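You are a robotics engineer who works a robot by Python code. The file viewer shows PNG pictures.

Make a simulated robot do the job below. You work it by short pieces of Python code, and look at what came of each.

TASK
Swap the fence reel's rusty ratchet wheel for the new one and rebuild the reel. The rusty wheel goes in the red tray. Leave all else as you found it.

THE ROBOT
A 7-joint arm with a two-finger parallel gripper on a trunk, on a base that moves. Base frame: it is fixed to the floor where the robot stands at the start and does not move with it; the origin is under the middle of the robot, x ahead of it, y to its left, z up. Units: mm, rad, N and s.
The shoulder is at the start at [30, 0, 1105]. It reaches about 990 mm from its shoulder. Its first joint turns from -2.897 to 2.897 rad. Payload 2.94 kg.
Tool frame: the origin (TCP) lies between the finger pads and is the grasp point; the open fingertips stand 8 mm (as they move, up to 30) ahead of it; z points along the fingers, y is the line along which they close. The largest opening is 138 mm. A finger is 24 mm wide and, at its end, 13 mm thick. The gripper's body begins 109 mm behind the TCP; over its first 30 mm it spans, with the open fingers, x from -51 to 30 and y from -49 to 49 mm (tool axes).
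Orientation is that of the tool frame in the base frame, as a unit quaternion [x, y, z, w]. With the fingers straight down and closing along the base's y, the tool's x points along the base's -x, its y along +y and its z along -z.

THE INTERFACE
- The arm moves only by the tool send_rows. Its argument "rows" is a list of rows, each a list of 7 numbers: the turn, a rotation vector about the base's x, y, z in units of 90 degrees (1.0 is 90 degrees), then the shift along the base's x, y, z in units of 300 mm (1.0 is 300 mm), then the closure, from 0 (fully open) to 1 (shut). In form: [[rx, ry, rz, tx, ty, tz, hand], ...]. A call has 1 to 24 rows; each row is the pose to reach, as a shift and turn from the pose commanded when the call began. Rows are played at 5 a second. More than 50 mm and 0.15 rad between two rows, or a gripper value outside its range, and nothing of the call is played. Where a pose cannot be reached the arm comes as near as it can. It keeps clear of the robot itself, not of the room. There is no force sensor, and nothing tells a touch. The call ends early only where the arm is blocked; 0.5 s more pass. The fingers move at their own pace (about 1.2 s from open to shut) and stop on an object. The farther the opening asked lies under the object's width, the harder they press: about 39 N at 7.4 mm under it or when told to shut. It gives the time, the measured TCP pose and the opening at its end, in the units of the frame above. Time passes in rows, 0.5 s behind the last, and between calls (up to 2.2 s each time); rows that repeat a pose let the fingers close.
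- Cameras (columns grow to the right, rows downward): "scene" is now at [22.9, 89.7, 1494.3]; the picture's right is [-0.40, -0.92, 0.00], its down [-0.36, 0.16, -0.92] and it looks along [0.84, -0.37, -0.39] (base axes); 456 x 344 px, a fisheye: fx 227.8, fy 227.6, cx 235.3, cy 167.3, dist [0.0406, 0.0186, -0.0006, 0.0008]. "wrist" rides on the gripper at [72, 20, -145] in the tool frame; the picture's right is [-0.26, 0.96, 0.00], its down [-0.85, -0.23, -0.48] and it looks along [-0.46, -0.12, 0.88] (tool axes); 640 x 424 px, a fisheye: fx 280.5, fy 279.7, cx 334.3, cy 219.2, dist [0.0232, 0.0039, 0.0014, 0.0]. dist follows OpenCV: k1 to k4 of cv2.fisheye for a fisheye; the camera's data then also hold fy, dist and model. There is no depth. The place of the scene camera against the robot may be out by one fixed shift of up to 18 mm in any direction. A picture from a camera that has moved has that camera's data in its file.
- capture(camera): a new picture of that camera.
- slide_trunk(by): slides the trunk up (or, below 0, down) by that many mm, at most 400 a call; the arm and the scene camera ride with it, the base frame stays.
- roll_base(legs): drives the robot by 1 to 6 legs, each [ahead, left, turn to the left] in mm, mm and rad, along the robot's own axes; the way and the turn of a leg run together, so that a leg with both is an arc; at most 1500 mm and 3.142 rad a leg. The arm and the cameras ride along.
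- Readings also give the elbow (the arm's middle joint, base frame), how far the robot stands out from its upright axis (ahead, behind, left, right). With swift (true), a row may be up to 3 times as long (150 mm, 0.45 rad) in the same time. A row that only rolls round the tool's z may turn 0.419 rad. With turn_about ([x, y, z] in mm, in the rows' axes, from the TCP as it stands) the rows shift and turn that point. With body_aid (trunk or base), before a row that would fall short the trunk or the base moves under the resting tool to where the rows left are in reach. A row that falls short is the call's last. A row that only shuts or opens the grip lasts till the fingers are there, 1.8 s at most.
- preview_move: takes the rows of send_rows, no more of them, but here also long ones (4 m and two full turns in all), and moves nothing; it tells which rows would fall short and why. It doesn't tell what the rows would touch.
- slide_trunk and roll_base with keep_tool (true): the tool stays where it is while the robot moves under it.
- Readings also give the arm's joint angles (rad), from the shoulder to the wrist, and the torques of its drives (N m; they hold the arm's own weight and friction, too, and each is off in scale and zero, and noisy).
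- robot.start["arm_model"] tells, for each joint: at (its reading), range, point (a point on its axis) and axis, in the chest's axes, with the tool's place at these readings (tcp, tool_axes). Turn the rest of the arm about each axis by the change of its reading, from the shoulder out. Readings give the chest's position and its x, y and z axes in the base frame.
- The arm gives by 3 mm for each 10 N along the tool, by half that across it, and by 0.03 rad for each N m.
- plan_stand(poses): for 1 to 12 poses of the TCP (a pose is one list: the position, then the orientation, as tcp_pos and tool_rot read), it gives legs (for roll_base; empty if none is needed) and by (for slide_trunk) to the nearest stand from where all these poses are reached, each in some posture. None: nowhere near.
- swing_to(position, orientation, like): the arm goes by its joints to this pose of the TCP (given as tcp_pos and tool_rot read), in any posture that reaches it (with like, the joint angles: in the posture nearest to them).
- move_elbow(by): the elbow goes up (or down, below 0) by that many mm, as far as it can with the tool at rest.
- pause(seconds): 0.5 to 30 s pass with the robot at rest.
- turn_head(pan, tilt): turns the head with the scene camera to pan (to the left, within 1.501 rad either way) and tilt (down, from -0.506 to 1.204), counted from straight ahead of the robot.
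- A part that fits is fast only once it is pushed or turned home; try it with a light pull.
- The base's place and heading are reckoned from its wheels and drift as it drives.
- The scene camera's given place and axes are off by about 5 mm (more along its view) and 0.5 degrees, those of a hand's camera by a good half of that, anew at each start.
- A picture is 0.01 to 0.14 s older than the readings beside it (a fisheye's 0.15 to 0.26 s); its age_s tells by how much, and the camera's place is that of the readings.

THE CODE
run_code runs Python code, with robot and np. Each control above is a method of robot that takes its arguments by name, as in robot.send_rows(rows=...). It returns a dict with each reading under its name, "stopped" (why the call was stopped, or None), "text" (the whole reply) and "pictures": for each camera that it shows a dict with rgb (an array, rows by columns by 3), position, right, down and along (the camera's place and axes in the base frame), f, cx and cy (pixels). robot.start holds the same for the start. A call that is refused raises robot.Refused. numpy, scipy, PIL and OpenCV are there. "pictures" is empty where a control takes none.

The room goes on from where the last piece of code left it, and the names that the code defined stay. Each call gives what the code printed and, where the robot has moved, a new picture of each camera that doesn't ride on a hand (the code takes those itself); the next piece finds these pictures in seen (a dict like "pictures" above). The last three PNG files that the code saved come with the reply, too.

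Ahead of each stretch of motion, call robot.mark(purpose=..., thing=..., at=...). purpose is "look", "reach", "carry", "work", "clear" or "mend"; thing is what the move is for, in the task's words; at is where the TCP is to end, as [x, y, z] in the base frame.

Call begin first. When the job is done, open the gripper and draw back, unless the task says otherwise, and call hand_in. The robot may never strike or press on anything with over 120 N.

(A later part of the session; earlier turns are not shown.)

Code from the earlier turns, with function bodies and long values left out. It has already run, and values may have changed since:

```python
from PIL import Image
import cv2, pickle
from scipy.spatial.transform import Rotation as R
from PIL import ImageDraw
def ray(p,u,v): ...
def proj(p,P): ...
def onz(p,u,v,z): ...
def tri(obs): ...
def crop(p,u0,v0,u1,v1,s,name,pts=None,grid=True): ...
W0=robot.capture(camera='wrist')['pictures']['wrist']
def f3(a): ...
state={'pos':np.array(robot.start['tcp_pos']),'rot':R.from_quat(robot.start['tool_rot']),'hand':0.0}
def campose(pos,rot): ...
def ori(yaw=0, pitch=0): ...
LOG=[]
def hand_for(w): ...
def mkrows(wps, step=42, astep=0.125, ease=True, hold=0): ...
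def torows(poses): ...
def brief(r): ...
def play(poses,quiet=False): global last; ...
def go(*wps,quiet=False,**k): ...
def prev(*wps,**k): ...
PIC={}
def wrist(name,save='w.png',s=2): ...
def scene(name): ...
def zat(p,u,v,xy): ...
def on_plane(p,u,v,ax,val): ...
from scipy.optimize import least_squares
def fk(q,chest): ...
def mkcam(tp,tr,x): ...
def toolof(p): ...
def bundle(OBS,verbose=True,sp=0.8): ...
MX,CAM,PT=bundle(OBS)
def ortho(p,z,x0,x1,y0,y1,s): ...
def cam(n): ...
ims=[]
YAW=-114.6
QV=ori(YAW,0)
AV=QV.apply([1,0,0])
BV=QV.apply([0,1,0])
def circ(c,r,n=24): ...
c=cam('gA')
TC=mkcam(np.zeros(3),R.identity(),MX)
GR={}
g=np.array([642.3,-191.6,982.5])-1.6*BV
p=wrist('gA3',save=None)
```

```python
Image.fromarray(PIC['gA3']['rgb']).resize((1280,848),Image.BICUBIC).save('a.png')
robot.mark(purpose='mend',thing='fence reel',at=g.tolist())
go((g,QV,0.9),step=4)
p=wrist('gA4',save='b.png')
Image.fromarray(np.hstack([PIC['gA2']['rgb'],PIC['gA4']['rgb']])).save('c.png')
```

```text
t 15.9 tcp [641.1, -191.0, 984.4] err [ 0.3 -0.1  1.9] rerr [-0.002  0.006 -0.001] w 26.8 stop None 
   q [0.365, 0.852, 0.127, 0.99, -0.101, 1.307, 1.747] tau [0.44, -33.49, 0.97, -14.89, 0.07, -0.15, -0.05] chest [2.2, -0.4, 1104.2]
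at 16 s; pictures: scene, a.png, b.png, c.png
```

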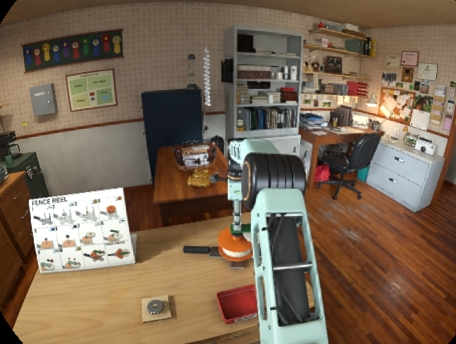

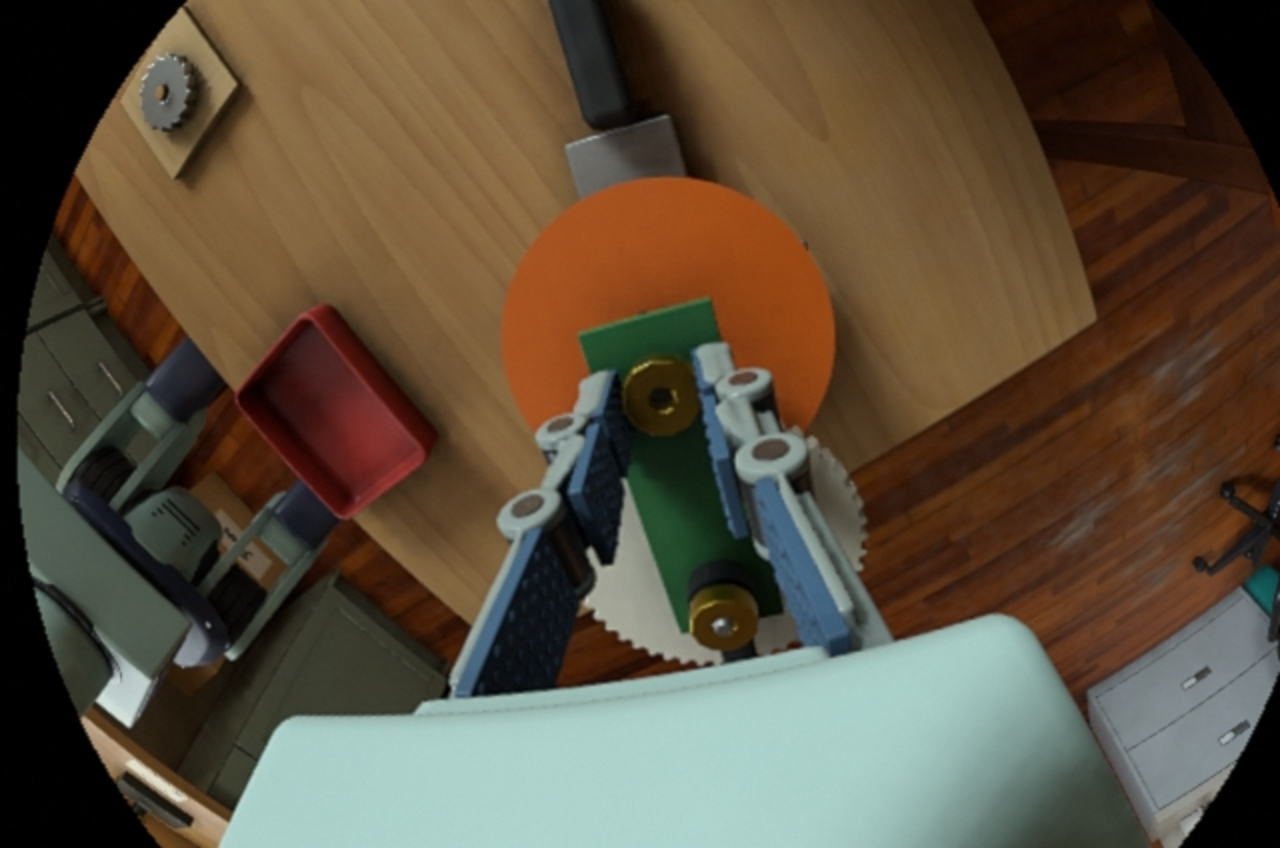

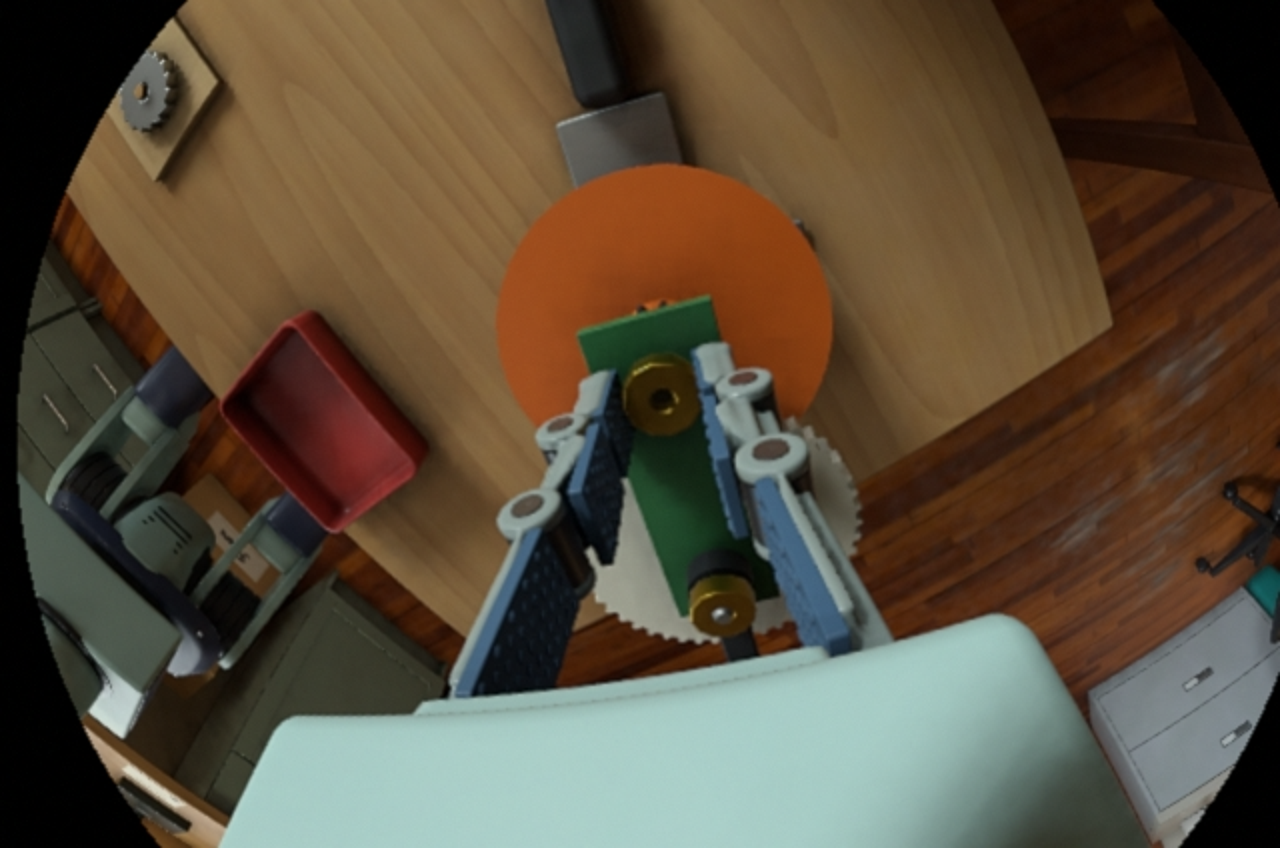

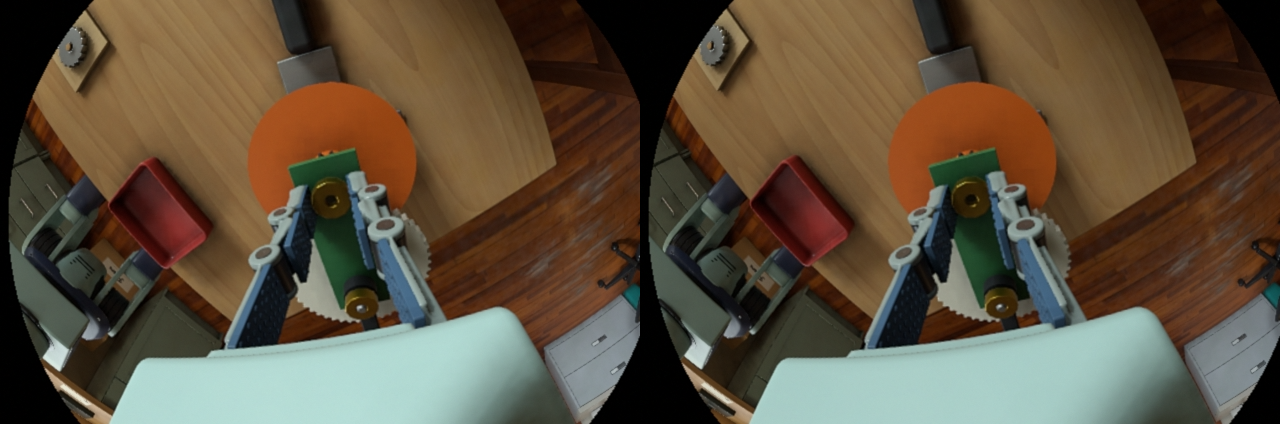

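```python
robot.mark(purpose='work',thing='brass collar on the spool post',at=(g-[0,0,3]).tolist())
go((g-[0,0,3],QV,0.9),step=2,hold=1)
p=wrist('gA5',save=None)
print(last['text'])
```

```text
t 16.6 tcp [641.1, -191.0, 984.4] err [ 0.3 -0.1  4.9] rerr [-0.     0.004 -0.001] w 26.8 stop None 
   q [0.363, 0.855, 0.127, 0.986, -0.101, 1.309, 1.747] tau [-0.16, -29.93, 0.56, -11.8, 0.05, -0.4, 0.02] chest [0.9, -0.3, 1104.3]
time_s: 16.6
tcp_pos: [641.1, -191.0, 984.4]
tool_rot: [0.842, 0.54, -0.002, -0.001]
grip_width: 26.8
joint angles: [0.363, 0.855, 0.127, 0.986, -0.101, 1.309, 1.747]
joint torques: [-0.16, -29.93, 0.56, -11.8, 0.05, -0.4, 0.02]
elbow: [305.5, -100.0, 1315.7]
joints allow a turn about the tool's z of: [1.396, -5.061]
trunk travel left (down, up): [-325.0, 129.0]
robot x, y, heading: [1.3, 1.1, -0.001]
stands out: [712.0, 283.0, 283.0, 283.0]
chest position: [0.9, -0.3, 1104.3]
chest axes: [[1.0, 0.0, -0.001], [0.0, 1.0, 0.0003], [0.001, -0.0003, 1.0]]
head pan, tilt: [-0.415, 0.401]
at 17 s; pictures: scene
```

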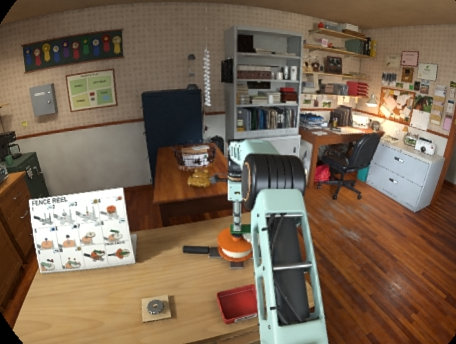

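```python
p=wrist('gA6',save=None)
ims=[]
for n in ['gA2','gA3','gA4','gA6']:
    crop(PIC[n],275,135,385,235,6,'t.png');ims.append(np.array(Image.open('t.png')));print(n,PIC[n]['position'])
Image.fromarray(np.vstack([np.hstack(ims[:2]),np.hstack(ims[2:])])).save('a.png')
d=np.abs(PIC['gA2']['rgb'].astype(int)-PIC['gA6']['rgb'].astype(int)).clip(0,63)*4
Image.fromarray(d.astype(np.uint8)).resize((1280,848)).save('b.png')
import os;os.remove('t.png')
```

```text
gA2 [ 688.6 -135.8 1127.5]
gA3 [ 690.5 -135.3 1146.9]
gA4 [ 688.8 -135.  1127.4]
gA6 [ 688.8 -135.1 1127.5]
at 17 s; pictures: a.png, b.png
```

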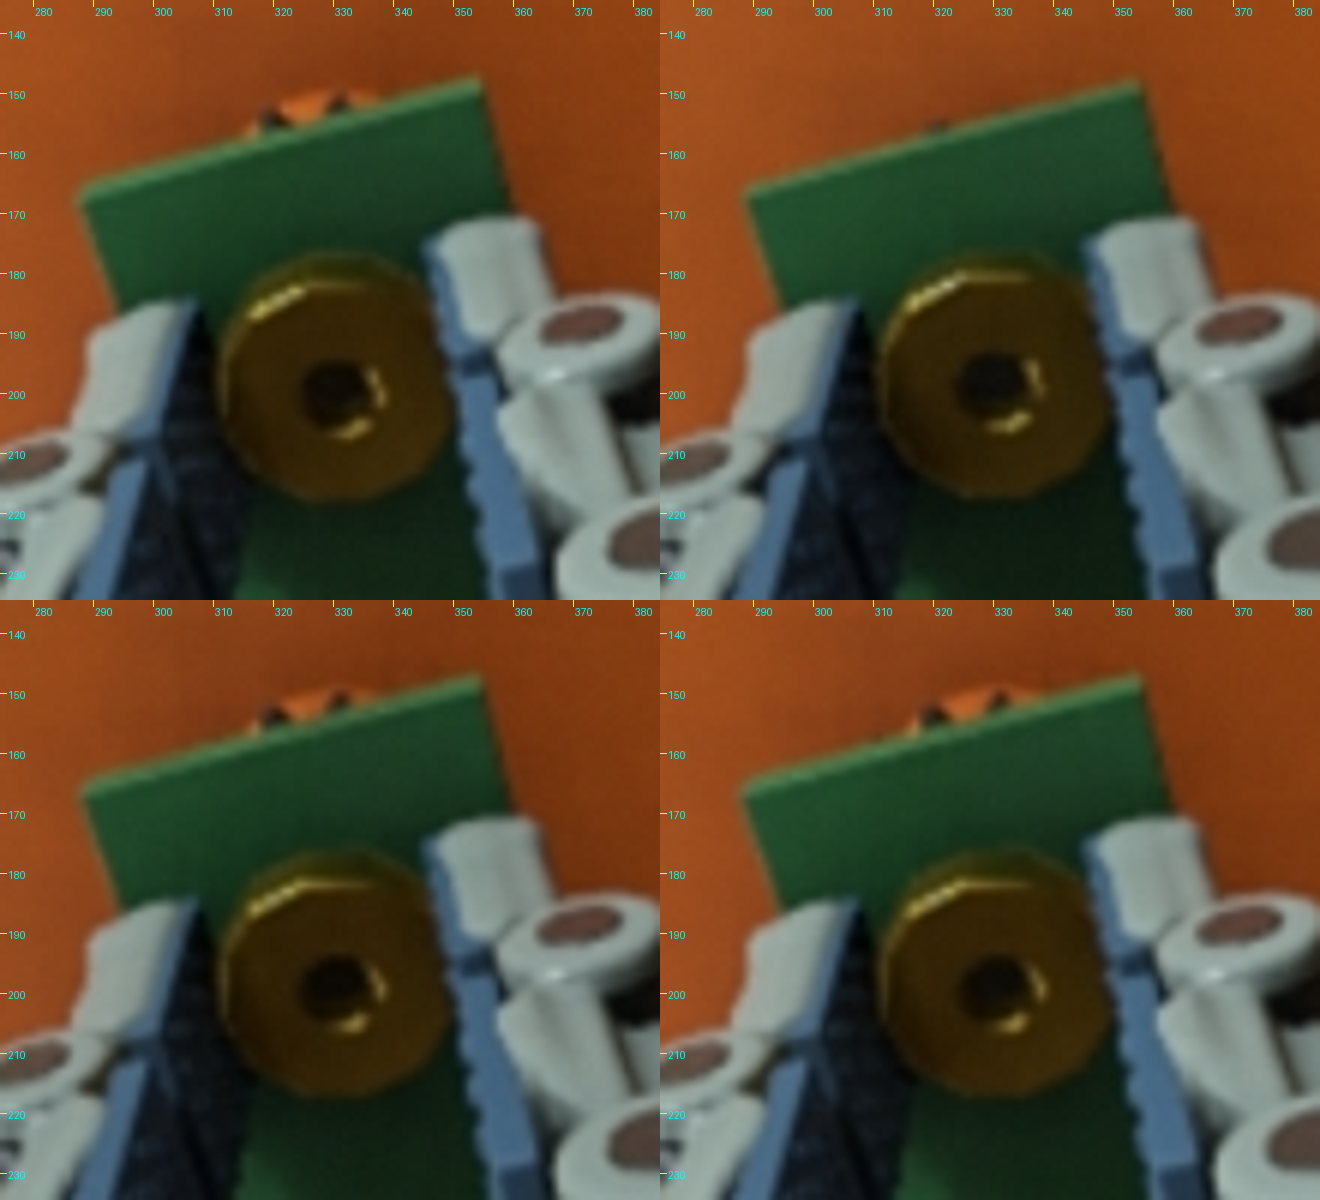

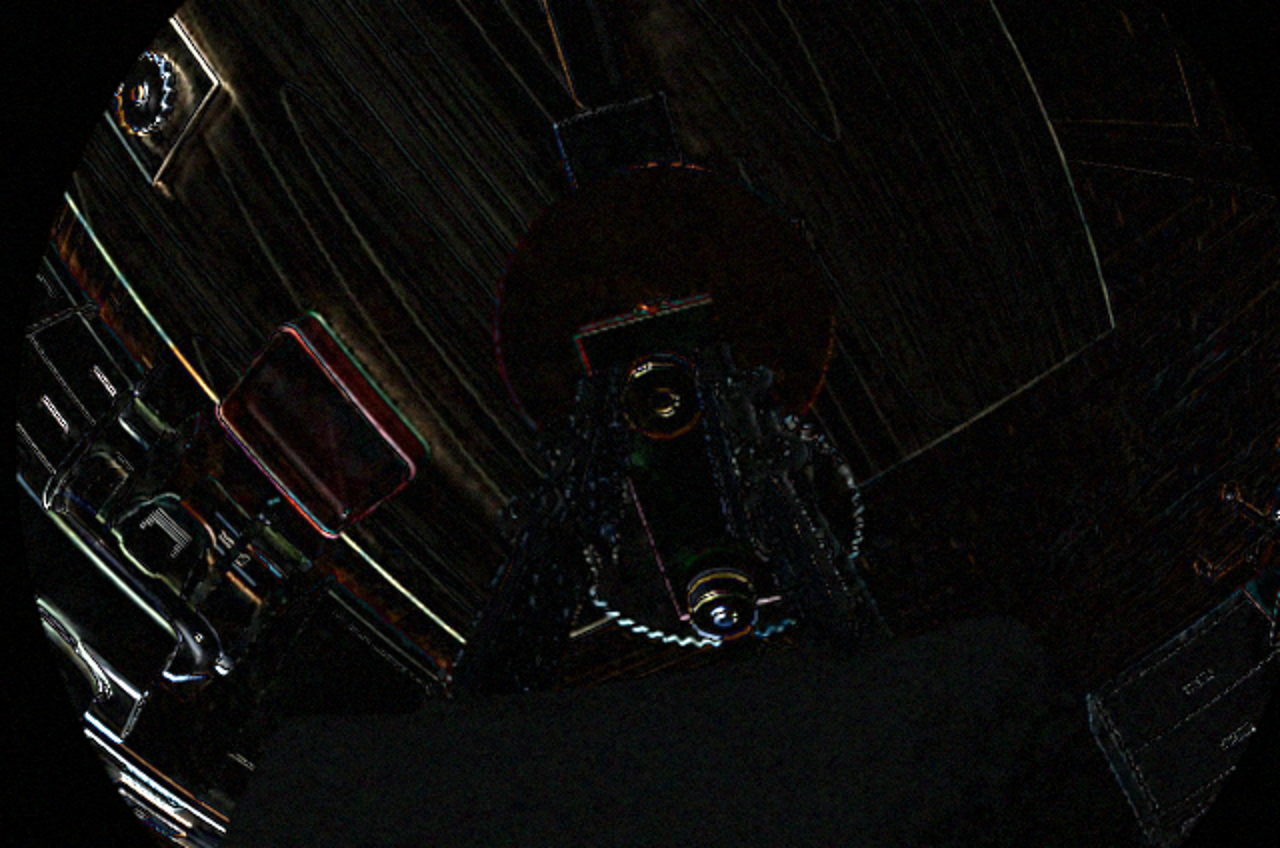

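```python
go((g-[0,0,2],ori(YAW+45,0),0.9),astep=0.12)
p=wrist('gA7')
```

```text
t 18.4 tcp [641.3, -190.9, 984.6] err [0.5 0.  4.1] rerr [-0.004  0.001  0.004] w 26.8 stop None 
   q [0.424, 0.859, 0.257, 0.995, -0.206, 1.309, 1.011] tau [0.37, -27.95, 1.81, -9.68, 0.08, 0.85, -0.04] chest [1.1, -0.4, 1104.2]
at 18 s; pictures: scene, w.png
```

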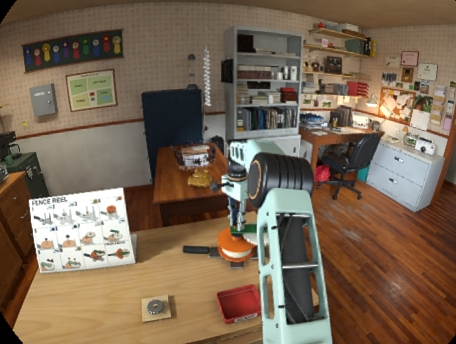

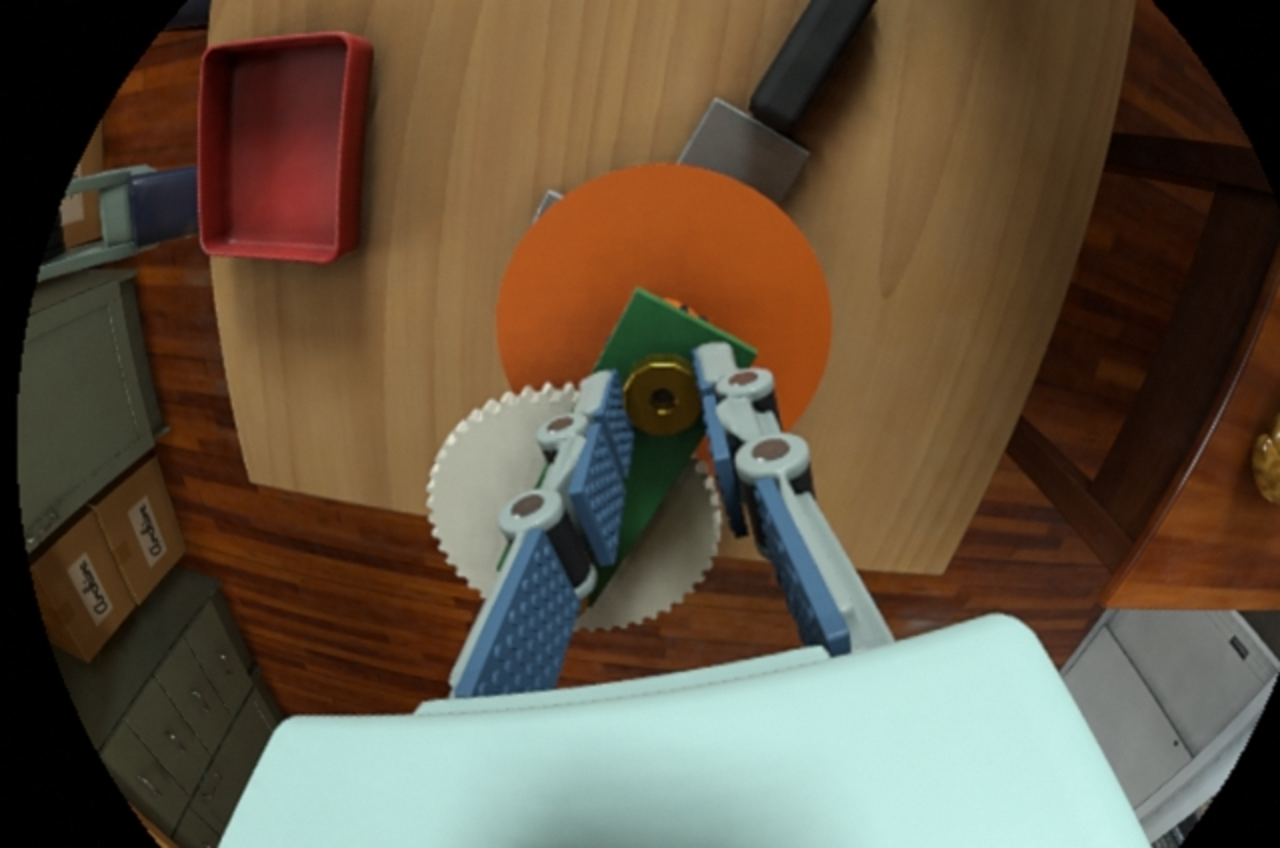

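```python
def roll(deg,dz=0,hand=None,stepdeg=20,hold=0,quiet=False):
    n=int(np.ceil(abs(deg)/stepdeg));p0=state['pos'].copy();q0=state['rot'];h=state['hand'] if hand is None else hand
    assert abs(deg)<=175
    ps=[(p0+[0,0,dz*(i+1)/n],R.from_euler('z',deg*(i+1)/n,degrees=True)*q0,h) for i in range(n)]
    return play(ps+[ps[-1]]*hold,quiet)
roll(135,0)
p=wrist('gA8');print(p['position'],last['text'])
```

```text
t 20.1 tcp [640.6, -189.8, 985.4] err [-0.2  1.1  4.9] rerr [-0.006 -0.002 -0.001] w 26.8 stop None 
   q [0.632, 0.946, 0.737, 0.995, -0.593, 1.382, -1.159] tau [0.8, -27.57, 4.66, -8.96, 0.11, 0.21, -0.02] chest [0.9, 0.0, 1104.1]
[ 592.3 -248.  1128.9] time_s: 20.1
tcp_pos: [640.6, -189.8, 985.4]
tool_rot: [-0.54, 0.842, -0.003, -0.001]
grip_width: 26.8
joint angles: [0.632, 0.946, 0.737, 0.995, -0.593, 1.382, -1.159]
joint torques: [0.8, -27.57, 4.66, -8.96, 0.11, 0.21, -0.02]
elbow: [291.7, -161.6, 1295.9]
joints allow a turn about the tool's z of: [4.538, -1.92]
trunk travel left (down, up): [-325.0, 129.0]
robot x, y, heading: [1.3, 1.1, -0.001]
stands out: [697.0, 283.0, 283.0, 283.0]
chest position: [0.9, 0.0, 1104.1]
chest axes: [[1.0, 0.0001, -0.001], [-0.0001, 1.0, 0.0001], [0.001, -0.0001, 1.0]]
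head pan, tilt: [-0.415, 0.401]
at 20 s; pictures: scene, w.png
```

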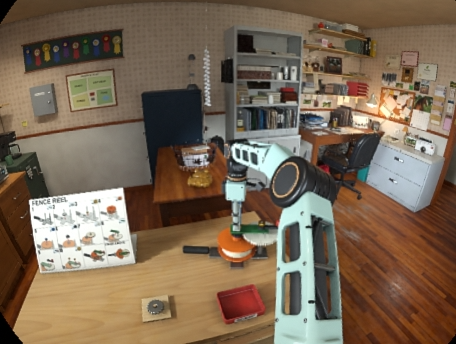

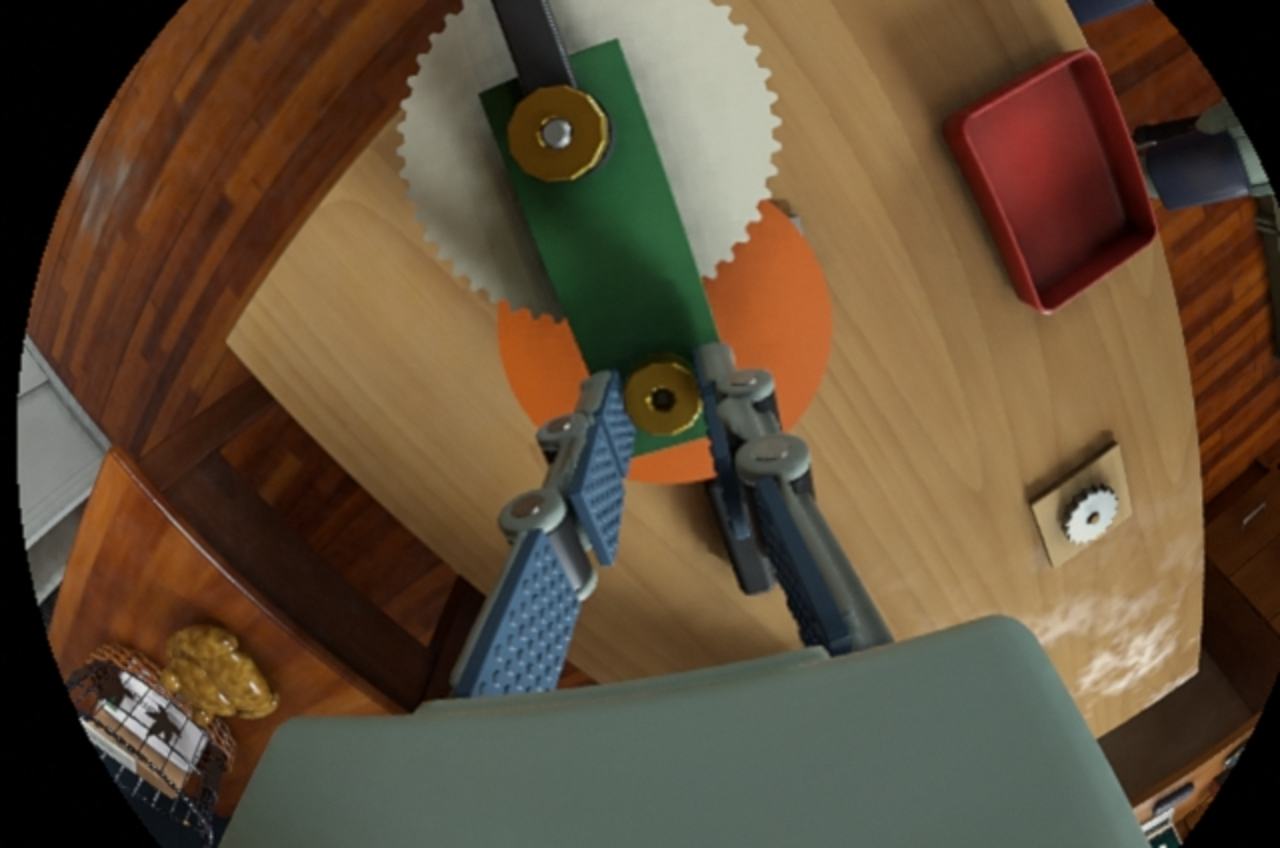

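```python
crop(PIC['gA8'],230,10,330,110,10,'a.png');crop(PIC['gA8'],290,160,370,240,10,'b.png')
```

```text
at 20 s; pictures: a.png, b.png
```

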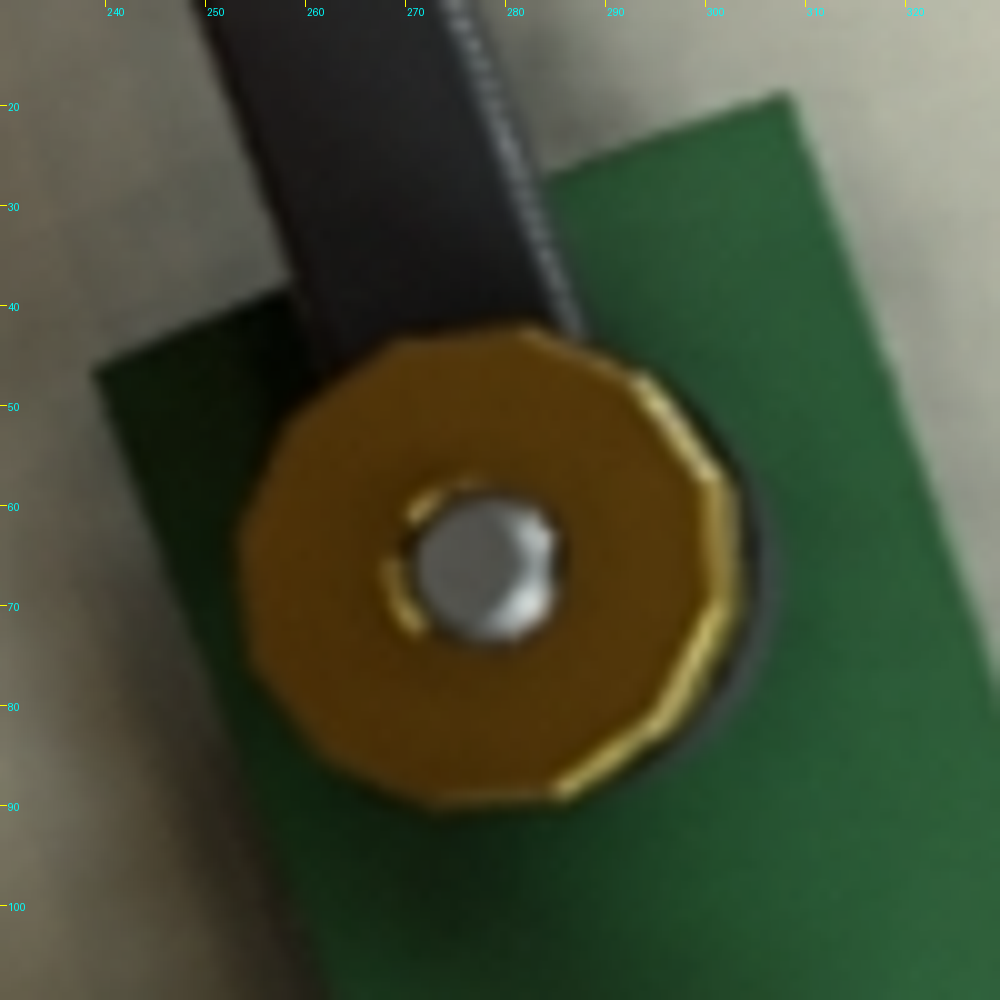

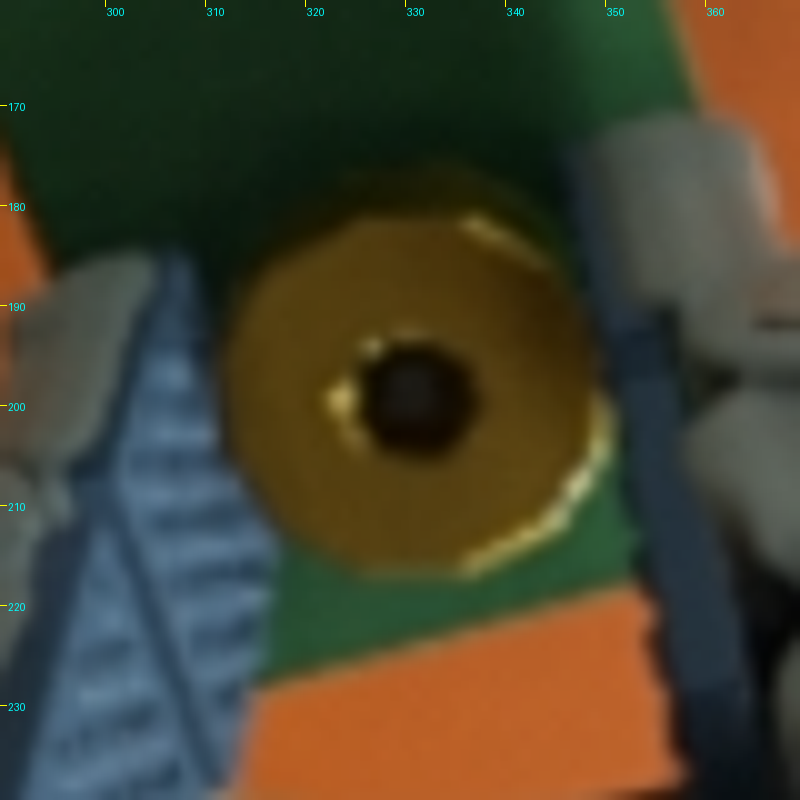

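```python
robot.mark(purpose='work',thing='brass thumb nut on the spool post',at=(g+[0,0,1]).tolist())
roll(100,1)
p=wrist('gA9');print(p['position'],last['text'])
```

```text
t 21.6 tcp [640.2, -190.1, 985.9] err [-0.6  0.8  4.4] rerr [-0.006  0.003  0.002] w 26.8 stop None 
   q [0.726, 1.042, 1.019, 0.991, -0.836, 1.47, -2.817] tau [0.87, -27.97, 7.48, -8.26, -0.09, 0.46, 0.0] chest [1.1, -0.1, 1104.5]
[ 704.5 -227.5 1128.5] time_s: 21.6
tcp_pos: [640.2, -190.1, 985.9]
tool_rot: [0.992, -0.126, -0.001, 0.003]
grip_width: 26.8
joint angles: [0.726, 1.042, 1.019, 0.991, -0.836, 1.47, -2.817]
joint torques: [0.87, -27.97, 7.48, -8.26, -0.09, 0.46, 0.0]
elbow: [289.8, -189.8, 1271.4]
joints allow a turn about the tool's z of: [6.283, -0.175]
trunk travel left (down, up): [-325.0, 129.0]
robot x, y, heading: [1.3, 1.1, -0.001]
stands out: [731.0, 283.0, 283.0, 283.0]
chest position: [1.1, -0.1, 1104.5]
chest axes: [[1.0, 0.0001, -0.0012], [-0.0001, 1.0, 0.0002], [0.0012, -0.0002, 1.0]]
head pan, tilt: [-0.415, 0.401]
at 22 s; pictures: scene, w.png
```

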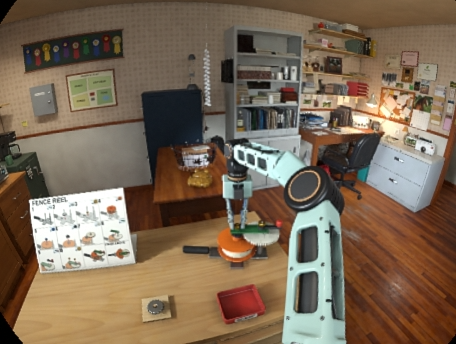

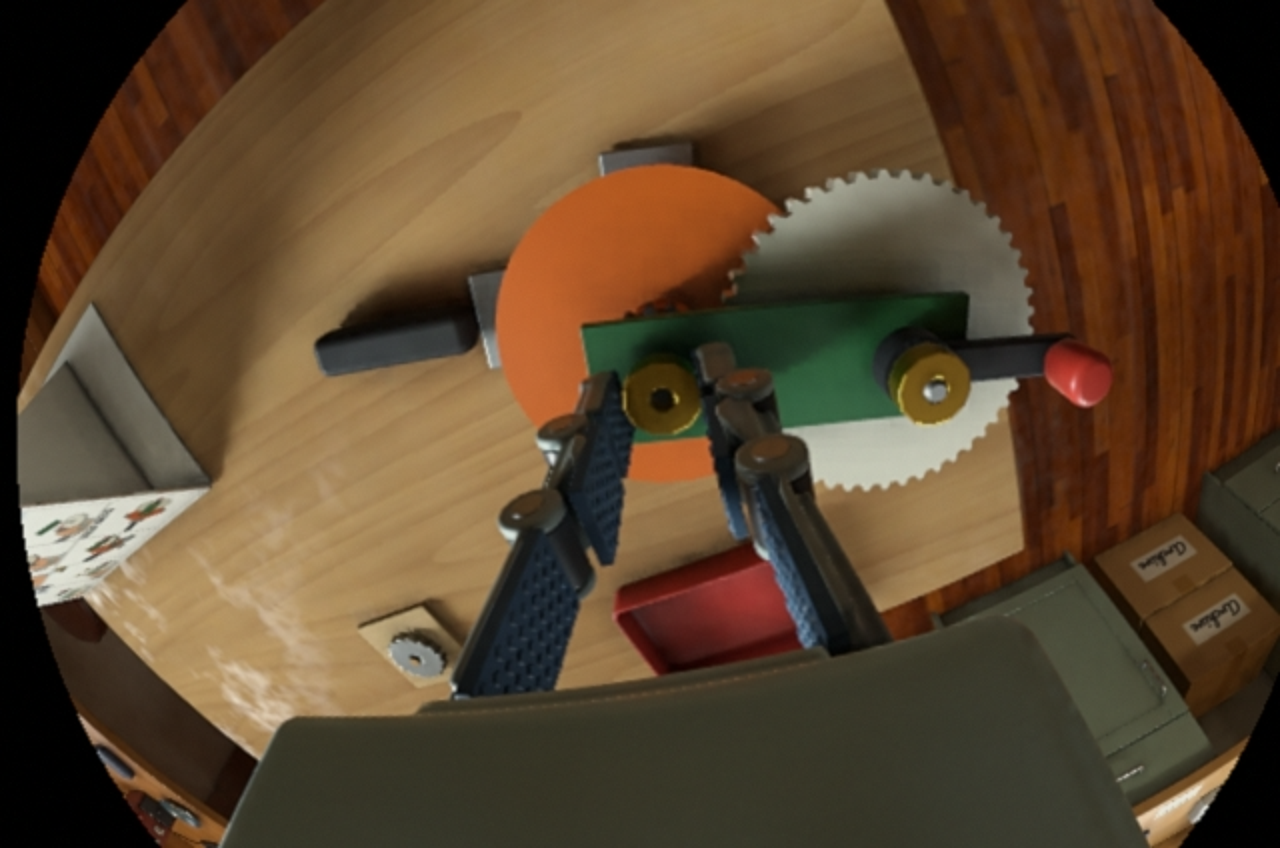

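```python
def rollrows(seq,quiet=False):
    # seq: list of (cumulative deg, pos, hand), all about base z
    global last
    p0=state['pos'].copy();q0=state['rot']
    rows=[[0.,0.,float(a/90)]+list(map(float,(np.array(p)-p0)/300))+[float(h)] for a,p,h in seq]
    r=robot.send_rows(rows=rows);last=r;LOG.append({k:v for k,v in r.items() if k!='pictures'})
    state.update(pos=np.array(seq[-1][1],float),rot=R.from_euler('z',seq[-1][0],degrees=True)*q0,hand=seq[-1][2])
    if r['stopped'] or 'short' in r['text']:
        print('!!!',r['text']);raise RuntimeError('stopped')
    if not quiet: brief(r)
    return r
def rewind(deg,pos,ho=0.725,hc=0.9):
    n=int(np.ceil(abs(deg)/22.1));pos=np.array(pos,float)
    return rollrows([(0,state['pos'],ho)]+[(0,pos,ho)]*int(np.linalg.norm(pos-state['pos'])>0.5)+[(deg*(i+1)/n,pos,ho) for i in range(n)]+[(deg,pos,ho),(deg,pos,hc)])
def stroke(deg,dz):
    n=int(np.ceil(abs(deg)/22.1));p0=state['pos'].copy()
    return rollrows([(deg*(i+1)/n,p0+[0,0,dz*(i+1)/n],state['hand']) for i in range(n)])
gA=np.array([641.0,-190.9,984.0])
rollrows([(0,gA,0.9)])
rewind(-330,gA)
p=wrist('uA1',save=None)
```

```text
t 22.0 tcp [640.2, -190.1, 985.9] err [-0.8  0.8  1.9] rerr [-0.004  0.002  0.002] w 26.8 stop None 
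   q [0.726, 1.042, 1.021, 0.993, -0.836, 1.471, -2.815] tau [1.37, -32.45, 7.74, -10.16, -0.31, 0.66, -0.03] chest [1.5, -0.3, 1104.7]
t 27.5 tcp [641.1, -191.3, 984.2] err [ 0.1 -0.4  0.2] rerr [ 0.004 -0.001 -0.002] w 26.1 stop None 
   q [0.281, 0.852, -0.049, 0.988, 0.04, 1.304, 2.552] tau [0.16, -21.6, -0.57, -7.82, 0.19, 0.18, -0.07] chest [0.2, 0.8, 1103.8]
at 28 s; pictures: scene
```

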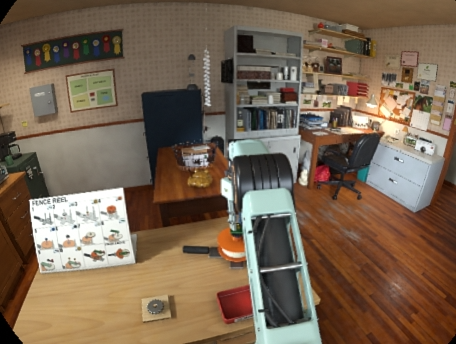

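```python
stroke(330,3.3)
p=wrist('uA2',save=None);print(PIC['uA1']['position'],p['position'])
ims=[]
for n in ['gA9','uA2']:
    crop(PIC[n],280,140,400,240,6,'a.png');ims.append(np.array(Image.open('a.png')))
Image.fromarray(np.hstack(ims)).save('a.png')
```

```text
t 31.0 tcp [641.6, -192.3, 985.7] err [ 0.6 -1.4 -1.6] rerr [-0.002 -0.002 -0.002] w 25.3 stop None 
   q [0.712, 1.028, 0.976, 0.988, -0.796, 1.454, -2.829] tau [-0.05, -25.66, 5.85, -8.13, -0.13, -0.24, 0.01] chest [0.6, 0.7, 1104.0]
[ 714.5 -192.8 1129. ] [ 704.6 -229.7 1129.7]
at 31 s; pictures: scene, a.png
```

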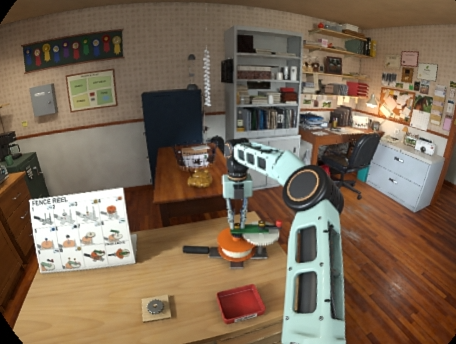

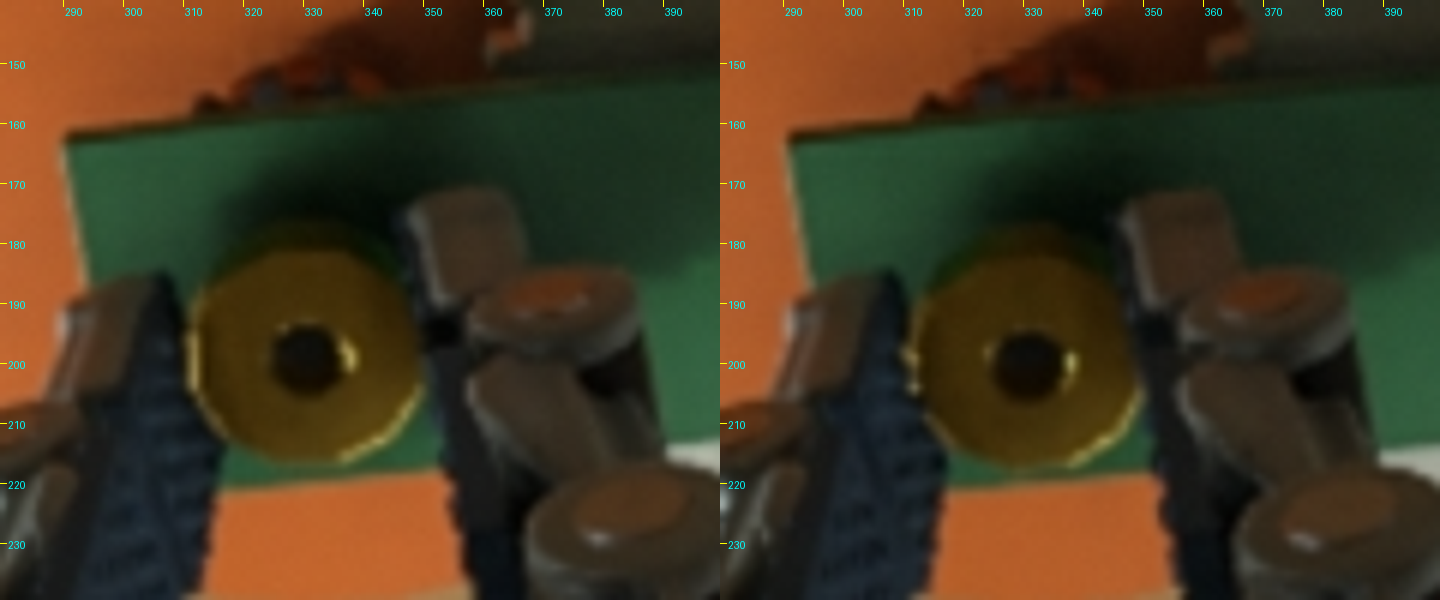

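```python
gA=np.array([641.2,-191.2,985.7])
rewind(-330,gA)
stroke(330,4)
p=wrist('uA3',save=None);print(p['position'])
```

```text
t 35.8 tcp [641.2, -192.4, 985.9] err [ 0.  -1.2  0.2] rerr [ 0.    -0.002  0.   ] w 27.0 stop None 
   q [0.276, 0.852, -0.058, 0.988, 0.045, 1.304, 2.545] tau [0.04, -23.13, -0.66, -8.31, 0.05, 0.23, -0.06] chest [0.4, -0.5, 1104.5]
t 39.3 tcp [641.0, -191.1, 986.0] err [-0.2  0.1 -3.7] rerr [-0.003  0.006  0.002] w 26.6 stop None 
   q [0.712, 1.035, 0.99, 0.979, -0.81, 1.468, -2.831] tau [0.46, -25.56, 6.21, -7.95, -0.37, -0.33, -0.04] chest [0.6, -0.5, 1104.7]
[ 705.1 -229.  1130.1]
at 39 s; pictures: scene
```

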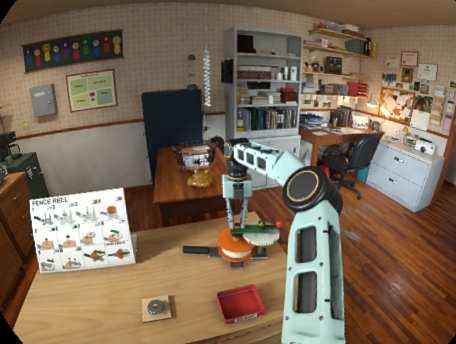

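```python
def rays_all(p):
    v,u=np.mgrid[0:424,0:640].astype(float);x=(u-p['cx'])/p['f'];y=(v-p['cy'])/p['fy'];td=np.hypot(x,y);k=p['dist'];t=td.copy()
    for _ in range(10):
        t-=(t*(1+k[0]*t**2+k[1]*t**4+k[2]*t**6)-td)/(1+3*k[0]*t**2+5*k[1]*t**4+7*k[2]*t**6)
    s=np.sin(t)/np.maximum(td,1e-9);return np.stack([x*s,y*s,np.cos(t)],-1)
RAY=rays_all(W0)
def camM(c): return np.stack([c['right'],c['down'],c['along']],1)
def relpose(n0,n1,depthfn,verbose=True):
    c0=cam(n0);c1=cam(n1)
    g0=cv2.cvtColor(c0['rgb'],cv2.COLOR_RGB2GRAY);g1=cv2.cvtColor(c1['rgb'],cv2.COLOR_RGB2GRAY)
    Z=depthfn(c0);m=(np.isfinite(Z)*255).astype(np.uint8)
    pts=cv2.goodFeaturesToTrack(cv2.GaussianBlur(g0,(0,0),1),300,0.01,5,mask=m).reshape(-1,2)
    z=Z[pts[:,1].astype(int),pts[:,0].astype(int)]
    X=np.array([onz(c0,u,v,zz) for (u,v),zz in zip(pts,z)])
    init=proj(c1,X).astype(np.float32)
    q,st,err=cv2.calcOpticalFlowPyrLK(g0,g1,pts.astype(np.float32),init.copy(),winSize=(13,13),maxLevel=1,flags=cv2.OPTFLOW_USE_INITIAL_FLOW,criteria=(3,50,0.001))
    ok=st.ravel()>0;X=X[ok];q=q[ok]
    tp,tr=toolof(PIC[n0])
    def res(d): return (proj(mkcam(tp+d[:3],R.from_rotvec(d[3:]/300)*tr,MX),X)-q).ravel()
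    tp1,tr1=toolof(PIC[n1]);s=least_squares(res,np.r_[tp1-tp,(tr1*tr.inv()).as_rotvec()*300],loss='cauchy',f_scale=0.15)
    if verbose: print(n0,n1,'n',len(X),'dTCP',s.x[:3].round(2),'drot',(s.x[3:]/300).round(4),'med',np.median(abs(s.fun)).round(2))
    return s.x
GM=np.zeros((424,640),np.uint8)
cv2.fillPoly(GM,[np.array([[100,424],[135,350],[215,345],[240,240],[270,195],[295,170],[345,160],[380,160],[410,220],[450,305],[520,300],[590,424]])],1)
def depth_reel(c):
    D=RAY@camM(c).T;Z=np.full((424,640),np.nan)
    def hit(z): return c['position']+D*((z-c['position'][2])/np.minimum(D[...,2:],-1e-3))
    H=hit(818);Z[(H[...,0]>345)&(H[...,0]<870)&(H[...,1]>-345)&(H[...,1]<200)]=818
    H=hit(897);Z[np.linalg.norm(H[...,:2]-PT['capA'][:2],axis=-1)<80]=897
    H=hit(936);Z[np.linalg.norm(H[...,:2]-PT['capB'][:2],axis=-1)<74]=936
    H=hit(949)-PT['capA'];a=H@AV;b=H@BV;Z[(a<30)&(a>-120)&(abs(b)<28)]=949
    H=hit(972)-PT['capA'];a=H@AV;b=H@BV;Z[(a<-72)&(a>-170)&(abs(b)<17)]=972
    Z[GM>0]=np.nan;return Z
relpose('gA9','uA2',depth_reel);relpose('uA2','uA3',depth_reel);relpose('gA2','gA6',depth_reel);relpose('gA','gA2',depth_reel)
for l in LOG[-12:]:
    p_,r_=fk(l['joint angles'],np.array(l['chest position']));print(p_.round(1),l['tcp_pos'],l['joint torques'])
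ims=[]
for n in ['uA2','uA3']:
    crop(PIC[n],280,140,400,240,6,'a.png');ims.append(np.array(Image.open('a.png')))
Image.fromarray(np.hstack(ims)).save('a.png')
```

```text
gA9 uA2 n 123 dTCP [ 0.62 -0.06  0.64] drot [ 0.0011 -0.0007  0.0099] med 0.18
uA2 uA3 n 131 dTCP [-0.71 -0.11  1.09] drot [ 0.002   0.0016 -0.0053] med 0.23
gA2 gA6 n 79 dTCP [ 0.09 -0.16  1.08] drot [0.0015 0.0037 0.0025] med 0.13
gA gA2 n 86 dTCP [-1.96  0.44  0.51] drot [-0.0017 -0.0016 -0.0002] med 0.16
[ 641.5 -191.8  982.5] [641.7, -191.4, 982.2] [0.7, -23.33, -0.35, -8.18, -0.19, 0.11, -0.02]
[ 642.6 -191.7 1005.2] [640.8, -191.1, 1004.1] [-0.11, -36.02, 0.75, -16.25, -0.03, 0.05, 0.0]
[ 641.6 -192.1  984.6] [641.1, -191.0, 984.4] [0.44, -33.49, 0.97, -14.89, 0.07, -0.15, -0.05]
[ 641.  -191.   984.2] [641.1, -191.0, 984.4] [-0.16, -29.93, 0.56, -11.8, 0.05, -0.4, 0.02]
[ 641.  -191.   984.2] [641.3, -190.9, 984.6] [0.37, -27.95, 1.81, -9.68, 0.08, 0.85, -0.04]
[ 641.4 -190.4  985.3] [640.6, -189.8, 985.4] [0.8, -27.57, 4.66, -8.96, 0.11, 0.21, -0.02]
[ 640.7 -191.7  985.8] [640.2, -190.1, 985.9] [0.87, -27.97, 7.48, -8.26, -0.09, 0.46, 0.0]
[ 640.8 -190.7  986. ] [640.2, -190.1, 985.9] [1.37, -32.45, 7.74, -10.16, -0.31, 0.66, -0.03]
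[ 640.4 -190.5  983.3] [641.1, -191.3, 984.2] [0.16, -21.6, -0.57, -7.82, 0.19, 0.18, -0.07]
[ 641.3 -189.9  984.6] [641.6, -192.3, 985.7] [-0.05, -25.66, 5.85, -8.13, -0.13, -0.24, 0.01]
[ 640.6 -191.9  984.1] [641.2, -192.4, 985.9] [0.04, -23.13, -0.66, -8.31, 0.05, 0.23, -0.06]
[ 641.2 -191.5  986.5] [641.0, -191.1, 986.0] [0.46, -25.56, 6.21, -7.95, -0.37, -0.33, -0.04]
at 39 s; pictures: a.png
```

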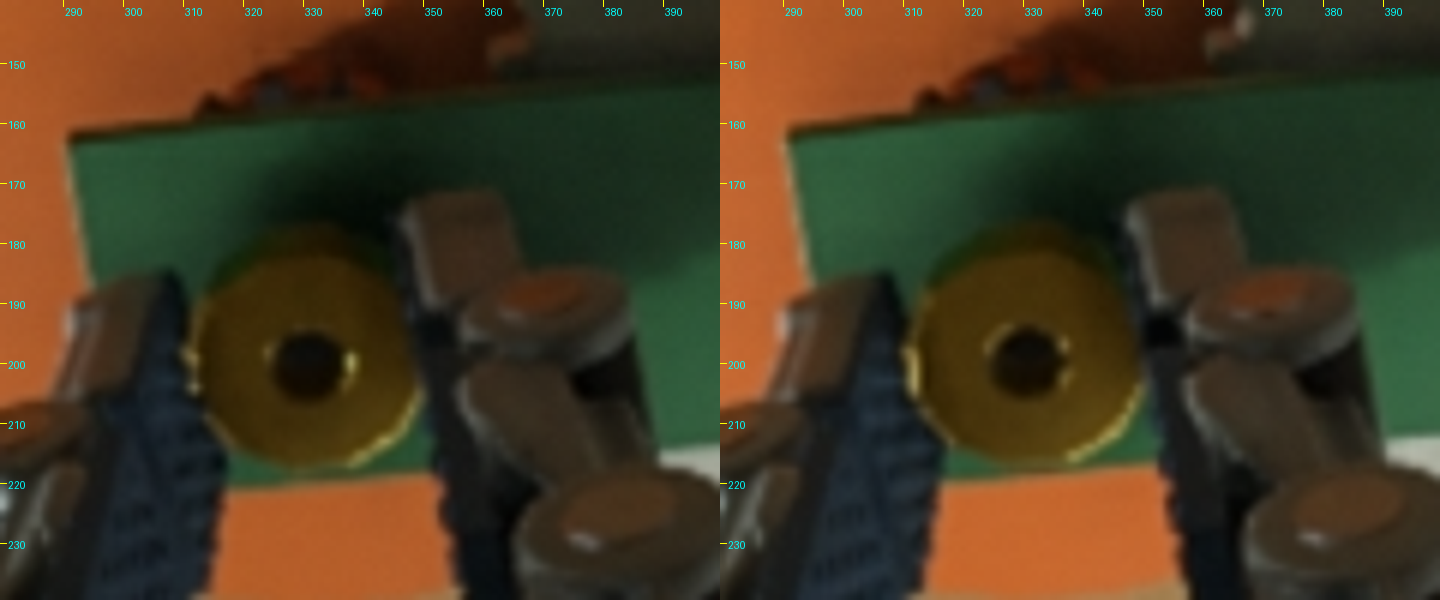

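```python
def dark_centroid(p,u,v,r=9):
    g=p['rgb'].astype(float)[...,0];vv,uu=np.mgrid[0:424,0:640]
    for _ in range(4):
        d=np.hypot(uu-u,vv-v);lo=np.median(g[d<3]);hi=np.median(g[(d>r)&(d<r+4)])
        w=np.clip((hi-g)/(hi-lo),0,1);w=np.clip((w-0.3)/0.4,0,1)*(d<r);u=(w*uu).sum()/w.sum();v=(w*vv).sum()/w.sum()
    return round(u,2),round(v,2)
def edge_v(p,us,v0,v1):
    g=p['rgb'].astype(float)[...,0];o=[]
    for u in us:
        c=g[v0:v1,u];d=np.abs(np.diff(c));d=np.clip(d-0.15*d.max(),0,None);o.append((d*(np.arange(len(d))+.5+v0)).sum()/d.sum())
    return round(np.mean(o),2)
for n in ['gA9','uA2','uA3']:
    c=dark_centroid(PIC[n],331,200);e=edge_v(PIC[n],list(range(318,324))+list(range(344,350)),216,226);e2=edge_v(PIC[n],range(294,304),156,168)
    print(n,c,e,e2,round(e-c[1],2),round(c[1]-e2,2))
```

```text
gA9 (np.float64(330.52), np.float64(199.68)) 219.72 160.64 20.04 39.04
uA2 (np.float64(330.93), np.float64(200.56)) 219.82 160.66 19.26 39.9
uA3 (np.float64(330.69), np.float64(200.07)) 218.54 159.76 18.47 40.31
at 39 s; pictures: none, as the robot has not moved
```

```python
def zerr():
    p_,_=fk(last['joint angles'],np.array(last['chest position']));return (p_[2]+last['tcp_pos'][2])/2-state['pos'][2]
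turnA=940;k=3;pd=18.47
for it in range(3):
    gA=gA+[0,0,1.25]
    robot.mark(purpose='work',thing='brass thumb nut on the spool post',at=(gA+[0,0,4]).tolist())
    rewind(-330,gA);stroke(330,4);turnA+=330;k+=1
    n='uA%d'%k;p=wrist(n,save=None)
    c=dark_centroid(p,331,200);e=edge_v(p,list(range(318,321))+list(range(346,350)),213,224);e2=edge_v(p,range(294,304),153,166)
    print('==',turnA,'zerr',round(zerr(),1),c,e,e2,round(e-c[1],2),round(c[1]-e2,2))
    if zerr()>-1.4: break
crop(p,280,140,400,240,6,'a.png')
```

```text
t 44.5 tcp [640.9, -191.0, 986.2] err [-0.3  0.2 -0.8] rerr [-0.     0.002 -0.004] w 27.1 stop None 
   q [0.283, 0.855, -0.042, 0.976, 0.031, 1.311, 2.559] tau [0.08, -23.61, -0.87, -8.27, -0.11, 0.01, -0.01] chest [0.3, -0.4, 1104.3]
t 48.0 tcp [641.3, -191.2, 987.4] err [ 0.1  0.  -3.6] rerr [-0.004  0.002  0.   ] w 27.1 stop None 
   q [0.714, 1.038, 0.998, 0.976, -0.819, 1.471, -2.824] tau [0.2, -27.25, 6.75, -8.87, -0.29, -0.49, -0.04] chest [0.8, -0.4, 1104.5]
== 1270 zerr -3.7 (np.float64(331.06), np.float64(201.8)) 218.66 161.23 16.86 40.57
t 53.3 tcp [640.8, -191.1, 987.2] err [-0.4  0.1 -1. ] rerr [ 0.006 -0.003 -0.004] w 25.3 stop None 
   q [0.284, 0.853, -0.044, 0.976, 0.04, 1.312, 2.553] tau [1.82, -23.33, -1.65, -9.5, -0.48, -0.7, -0.07] chest [0.2, -0.2, 1104.1]
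t 56.9 tcp [641.4, -191.7, 992.1] err [ 0.2 -0.5 -0.1] rerr [-0.    -0.    -0.004] w 25.3 stop None 
   q [0.71, 1.028, 0.986, 0.969, -0.801, 1.473, -2.831] tau [0.6, -22.79, 4.72, -6.13, -0.15, 0.04, -0.04] chest [0.4, -1.3, 1103.2]
== 1600 zerr -0.8 (np.float64(330.97), np.float64(201.28)) 216.37 158.66 15.09 42.62
at 57 s; pictures: scene, a.png
```

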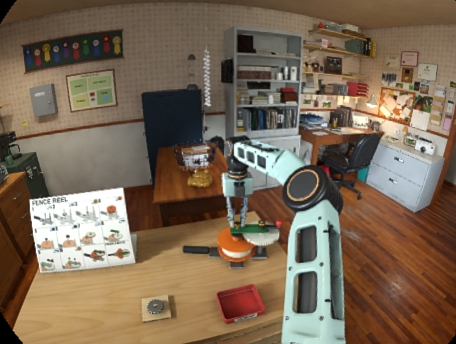

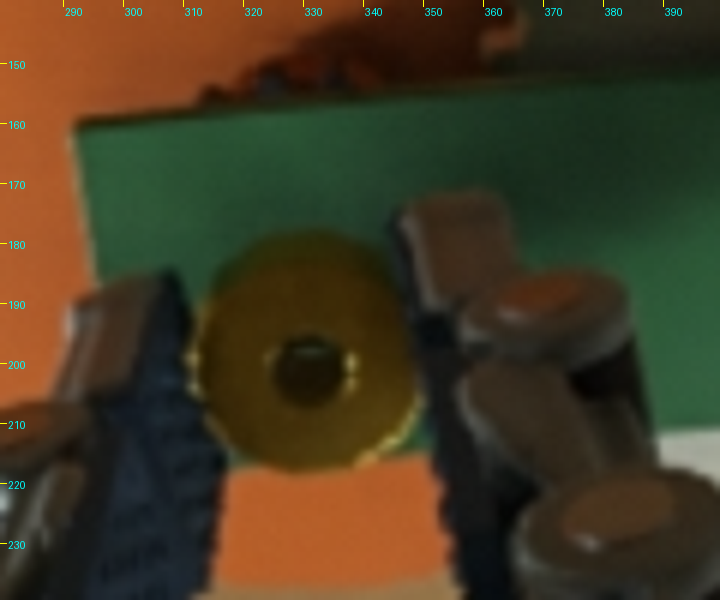

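```python
A0=np.array([641.2,-191.3,0.])
def ab(a,b,z): return A0+a*AV+b*BV+[0,0,z]
PARK={'nutA':ab(80,-168,0)};print(PARK)
pk=PARK['nutA']
robot.mark(purpose='carry',thing='brass thumb nut from the spool post',at=(pk+[0,0,849]).tolist())
go((state['pos']+[0,0,16],None,None),step=8,quiet=True)
p=wrist('nutA_up',save=None)
go((state['pos']+[-8,8,12],ori(158,0),None),(ab(55,-135,985),ori(100,0),None),(pk+[0,0,900],ori(65.4,0),None),(pk+[0,0,862],ori(65.4,0),None))
p=wrist('nutA_low',save='b.png')
crop(PIC['nutA_up'],280,140,400,240,8,'a.png')
```

```text
{'nutA': array([521.75079706, -48.62593818,   0.        ])}
t 61.5 tcp [521.8, -50.3, 862.7] err [ 0.  -1.7  0.7] rerr [0.002 0.001 0.005] w 25.3 stop None 
   q [0.585, 0.731, 0.646, 1.798, -0.585, 0.815, -0.792] tau [0.6, -18.24, 3.47, -5.69, -0.14, -0.05, 0.03] chest [-0.6, 0.7, 1103.9]
at 62 s; pictures: scene, b.png, a.png
```

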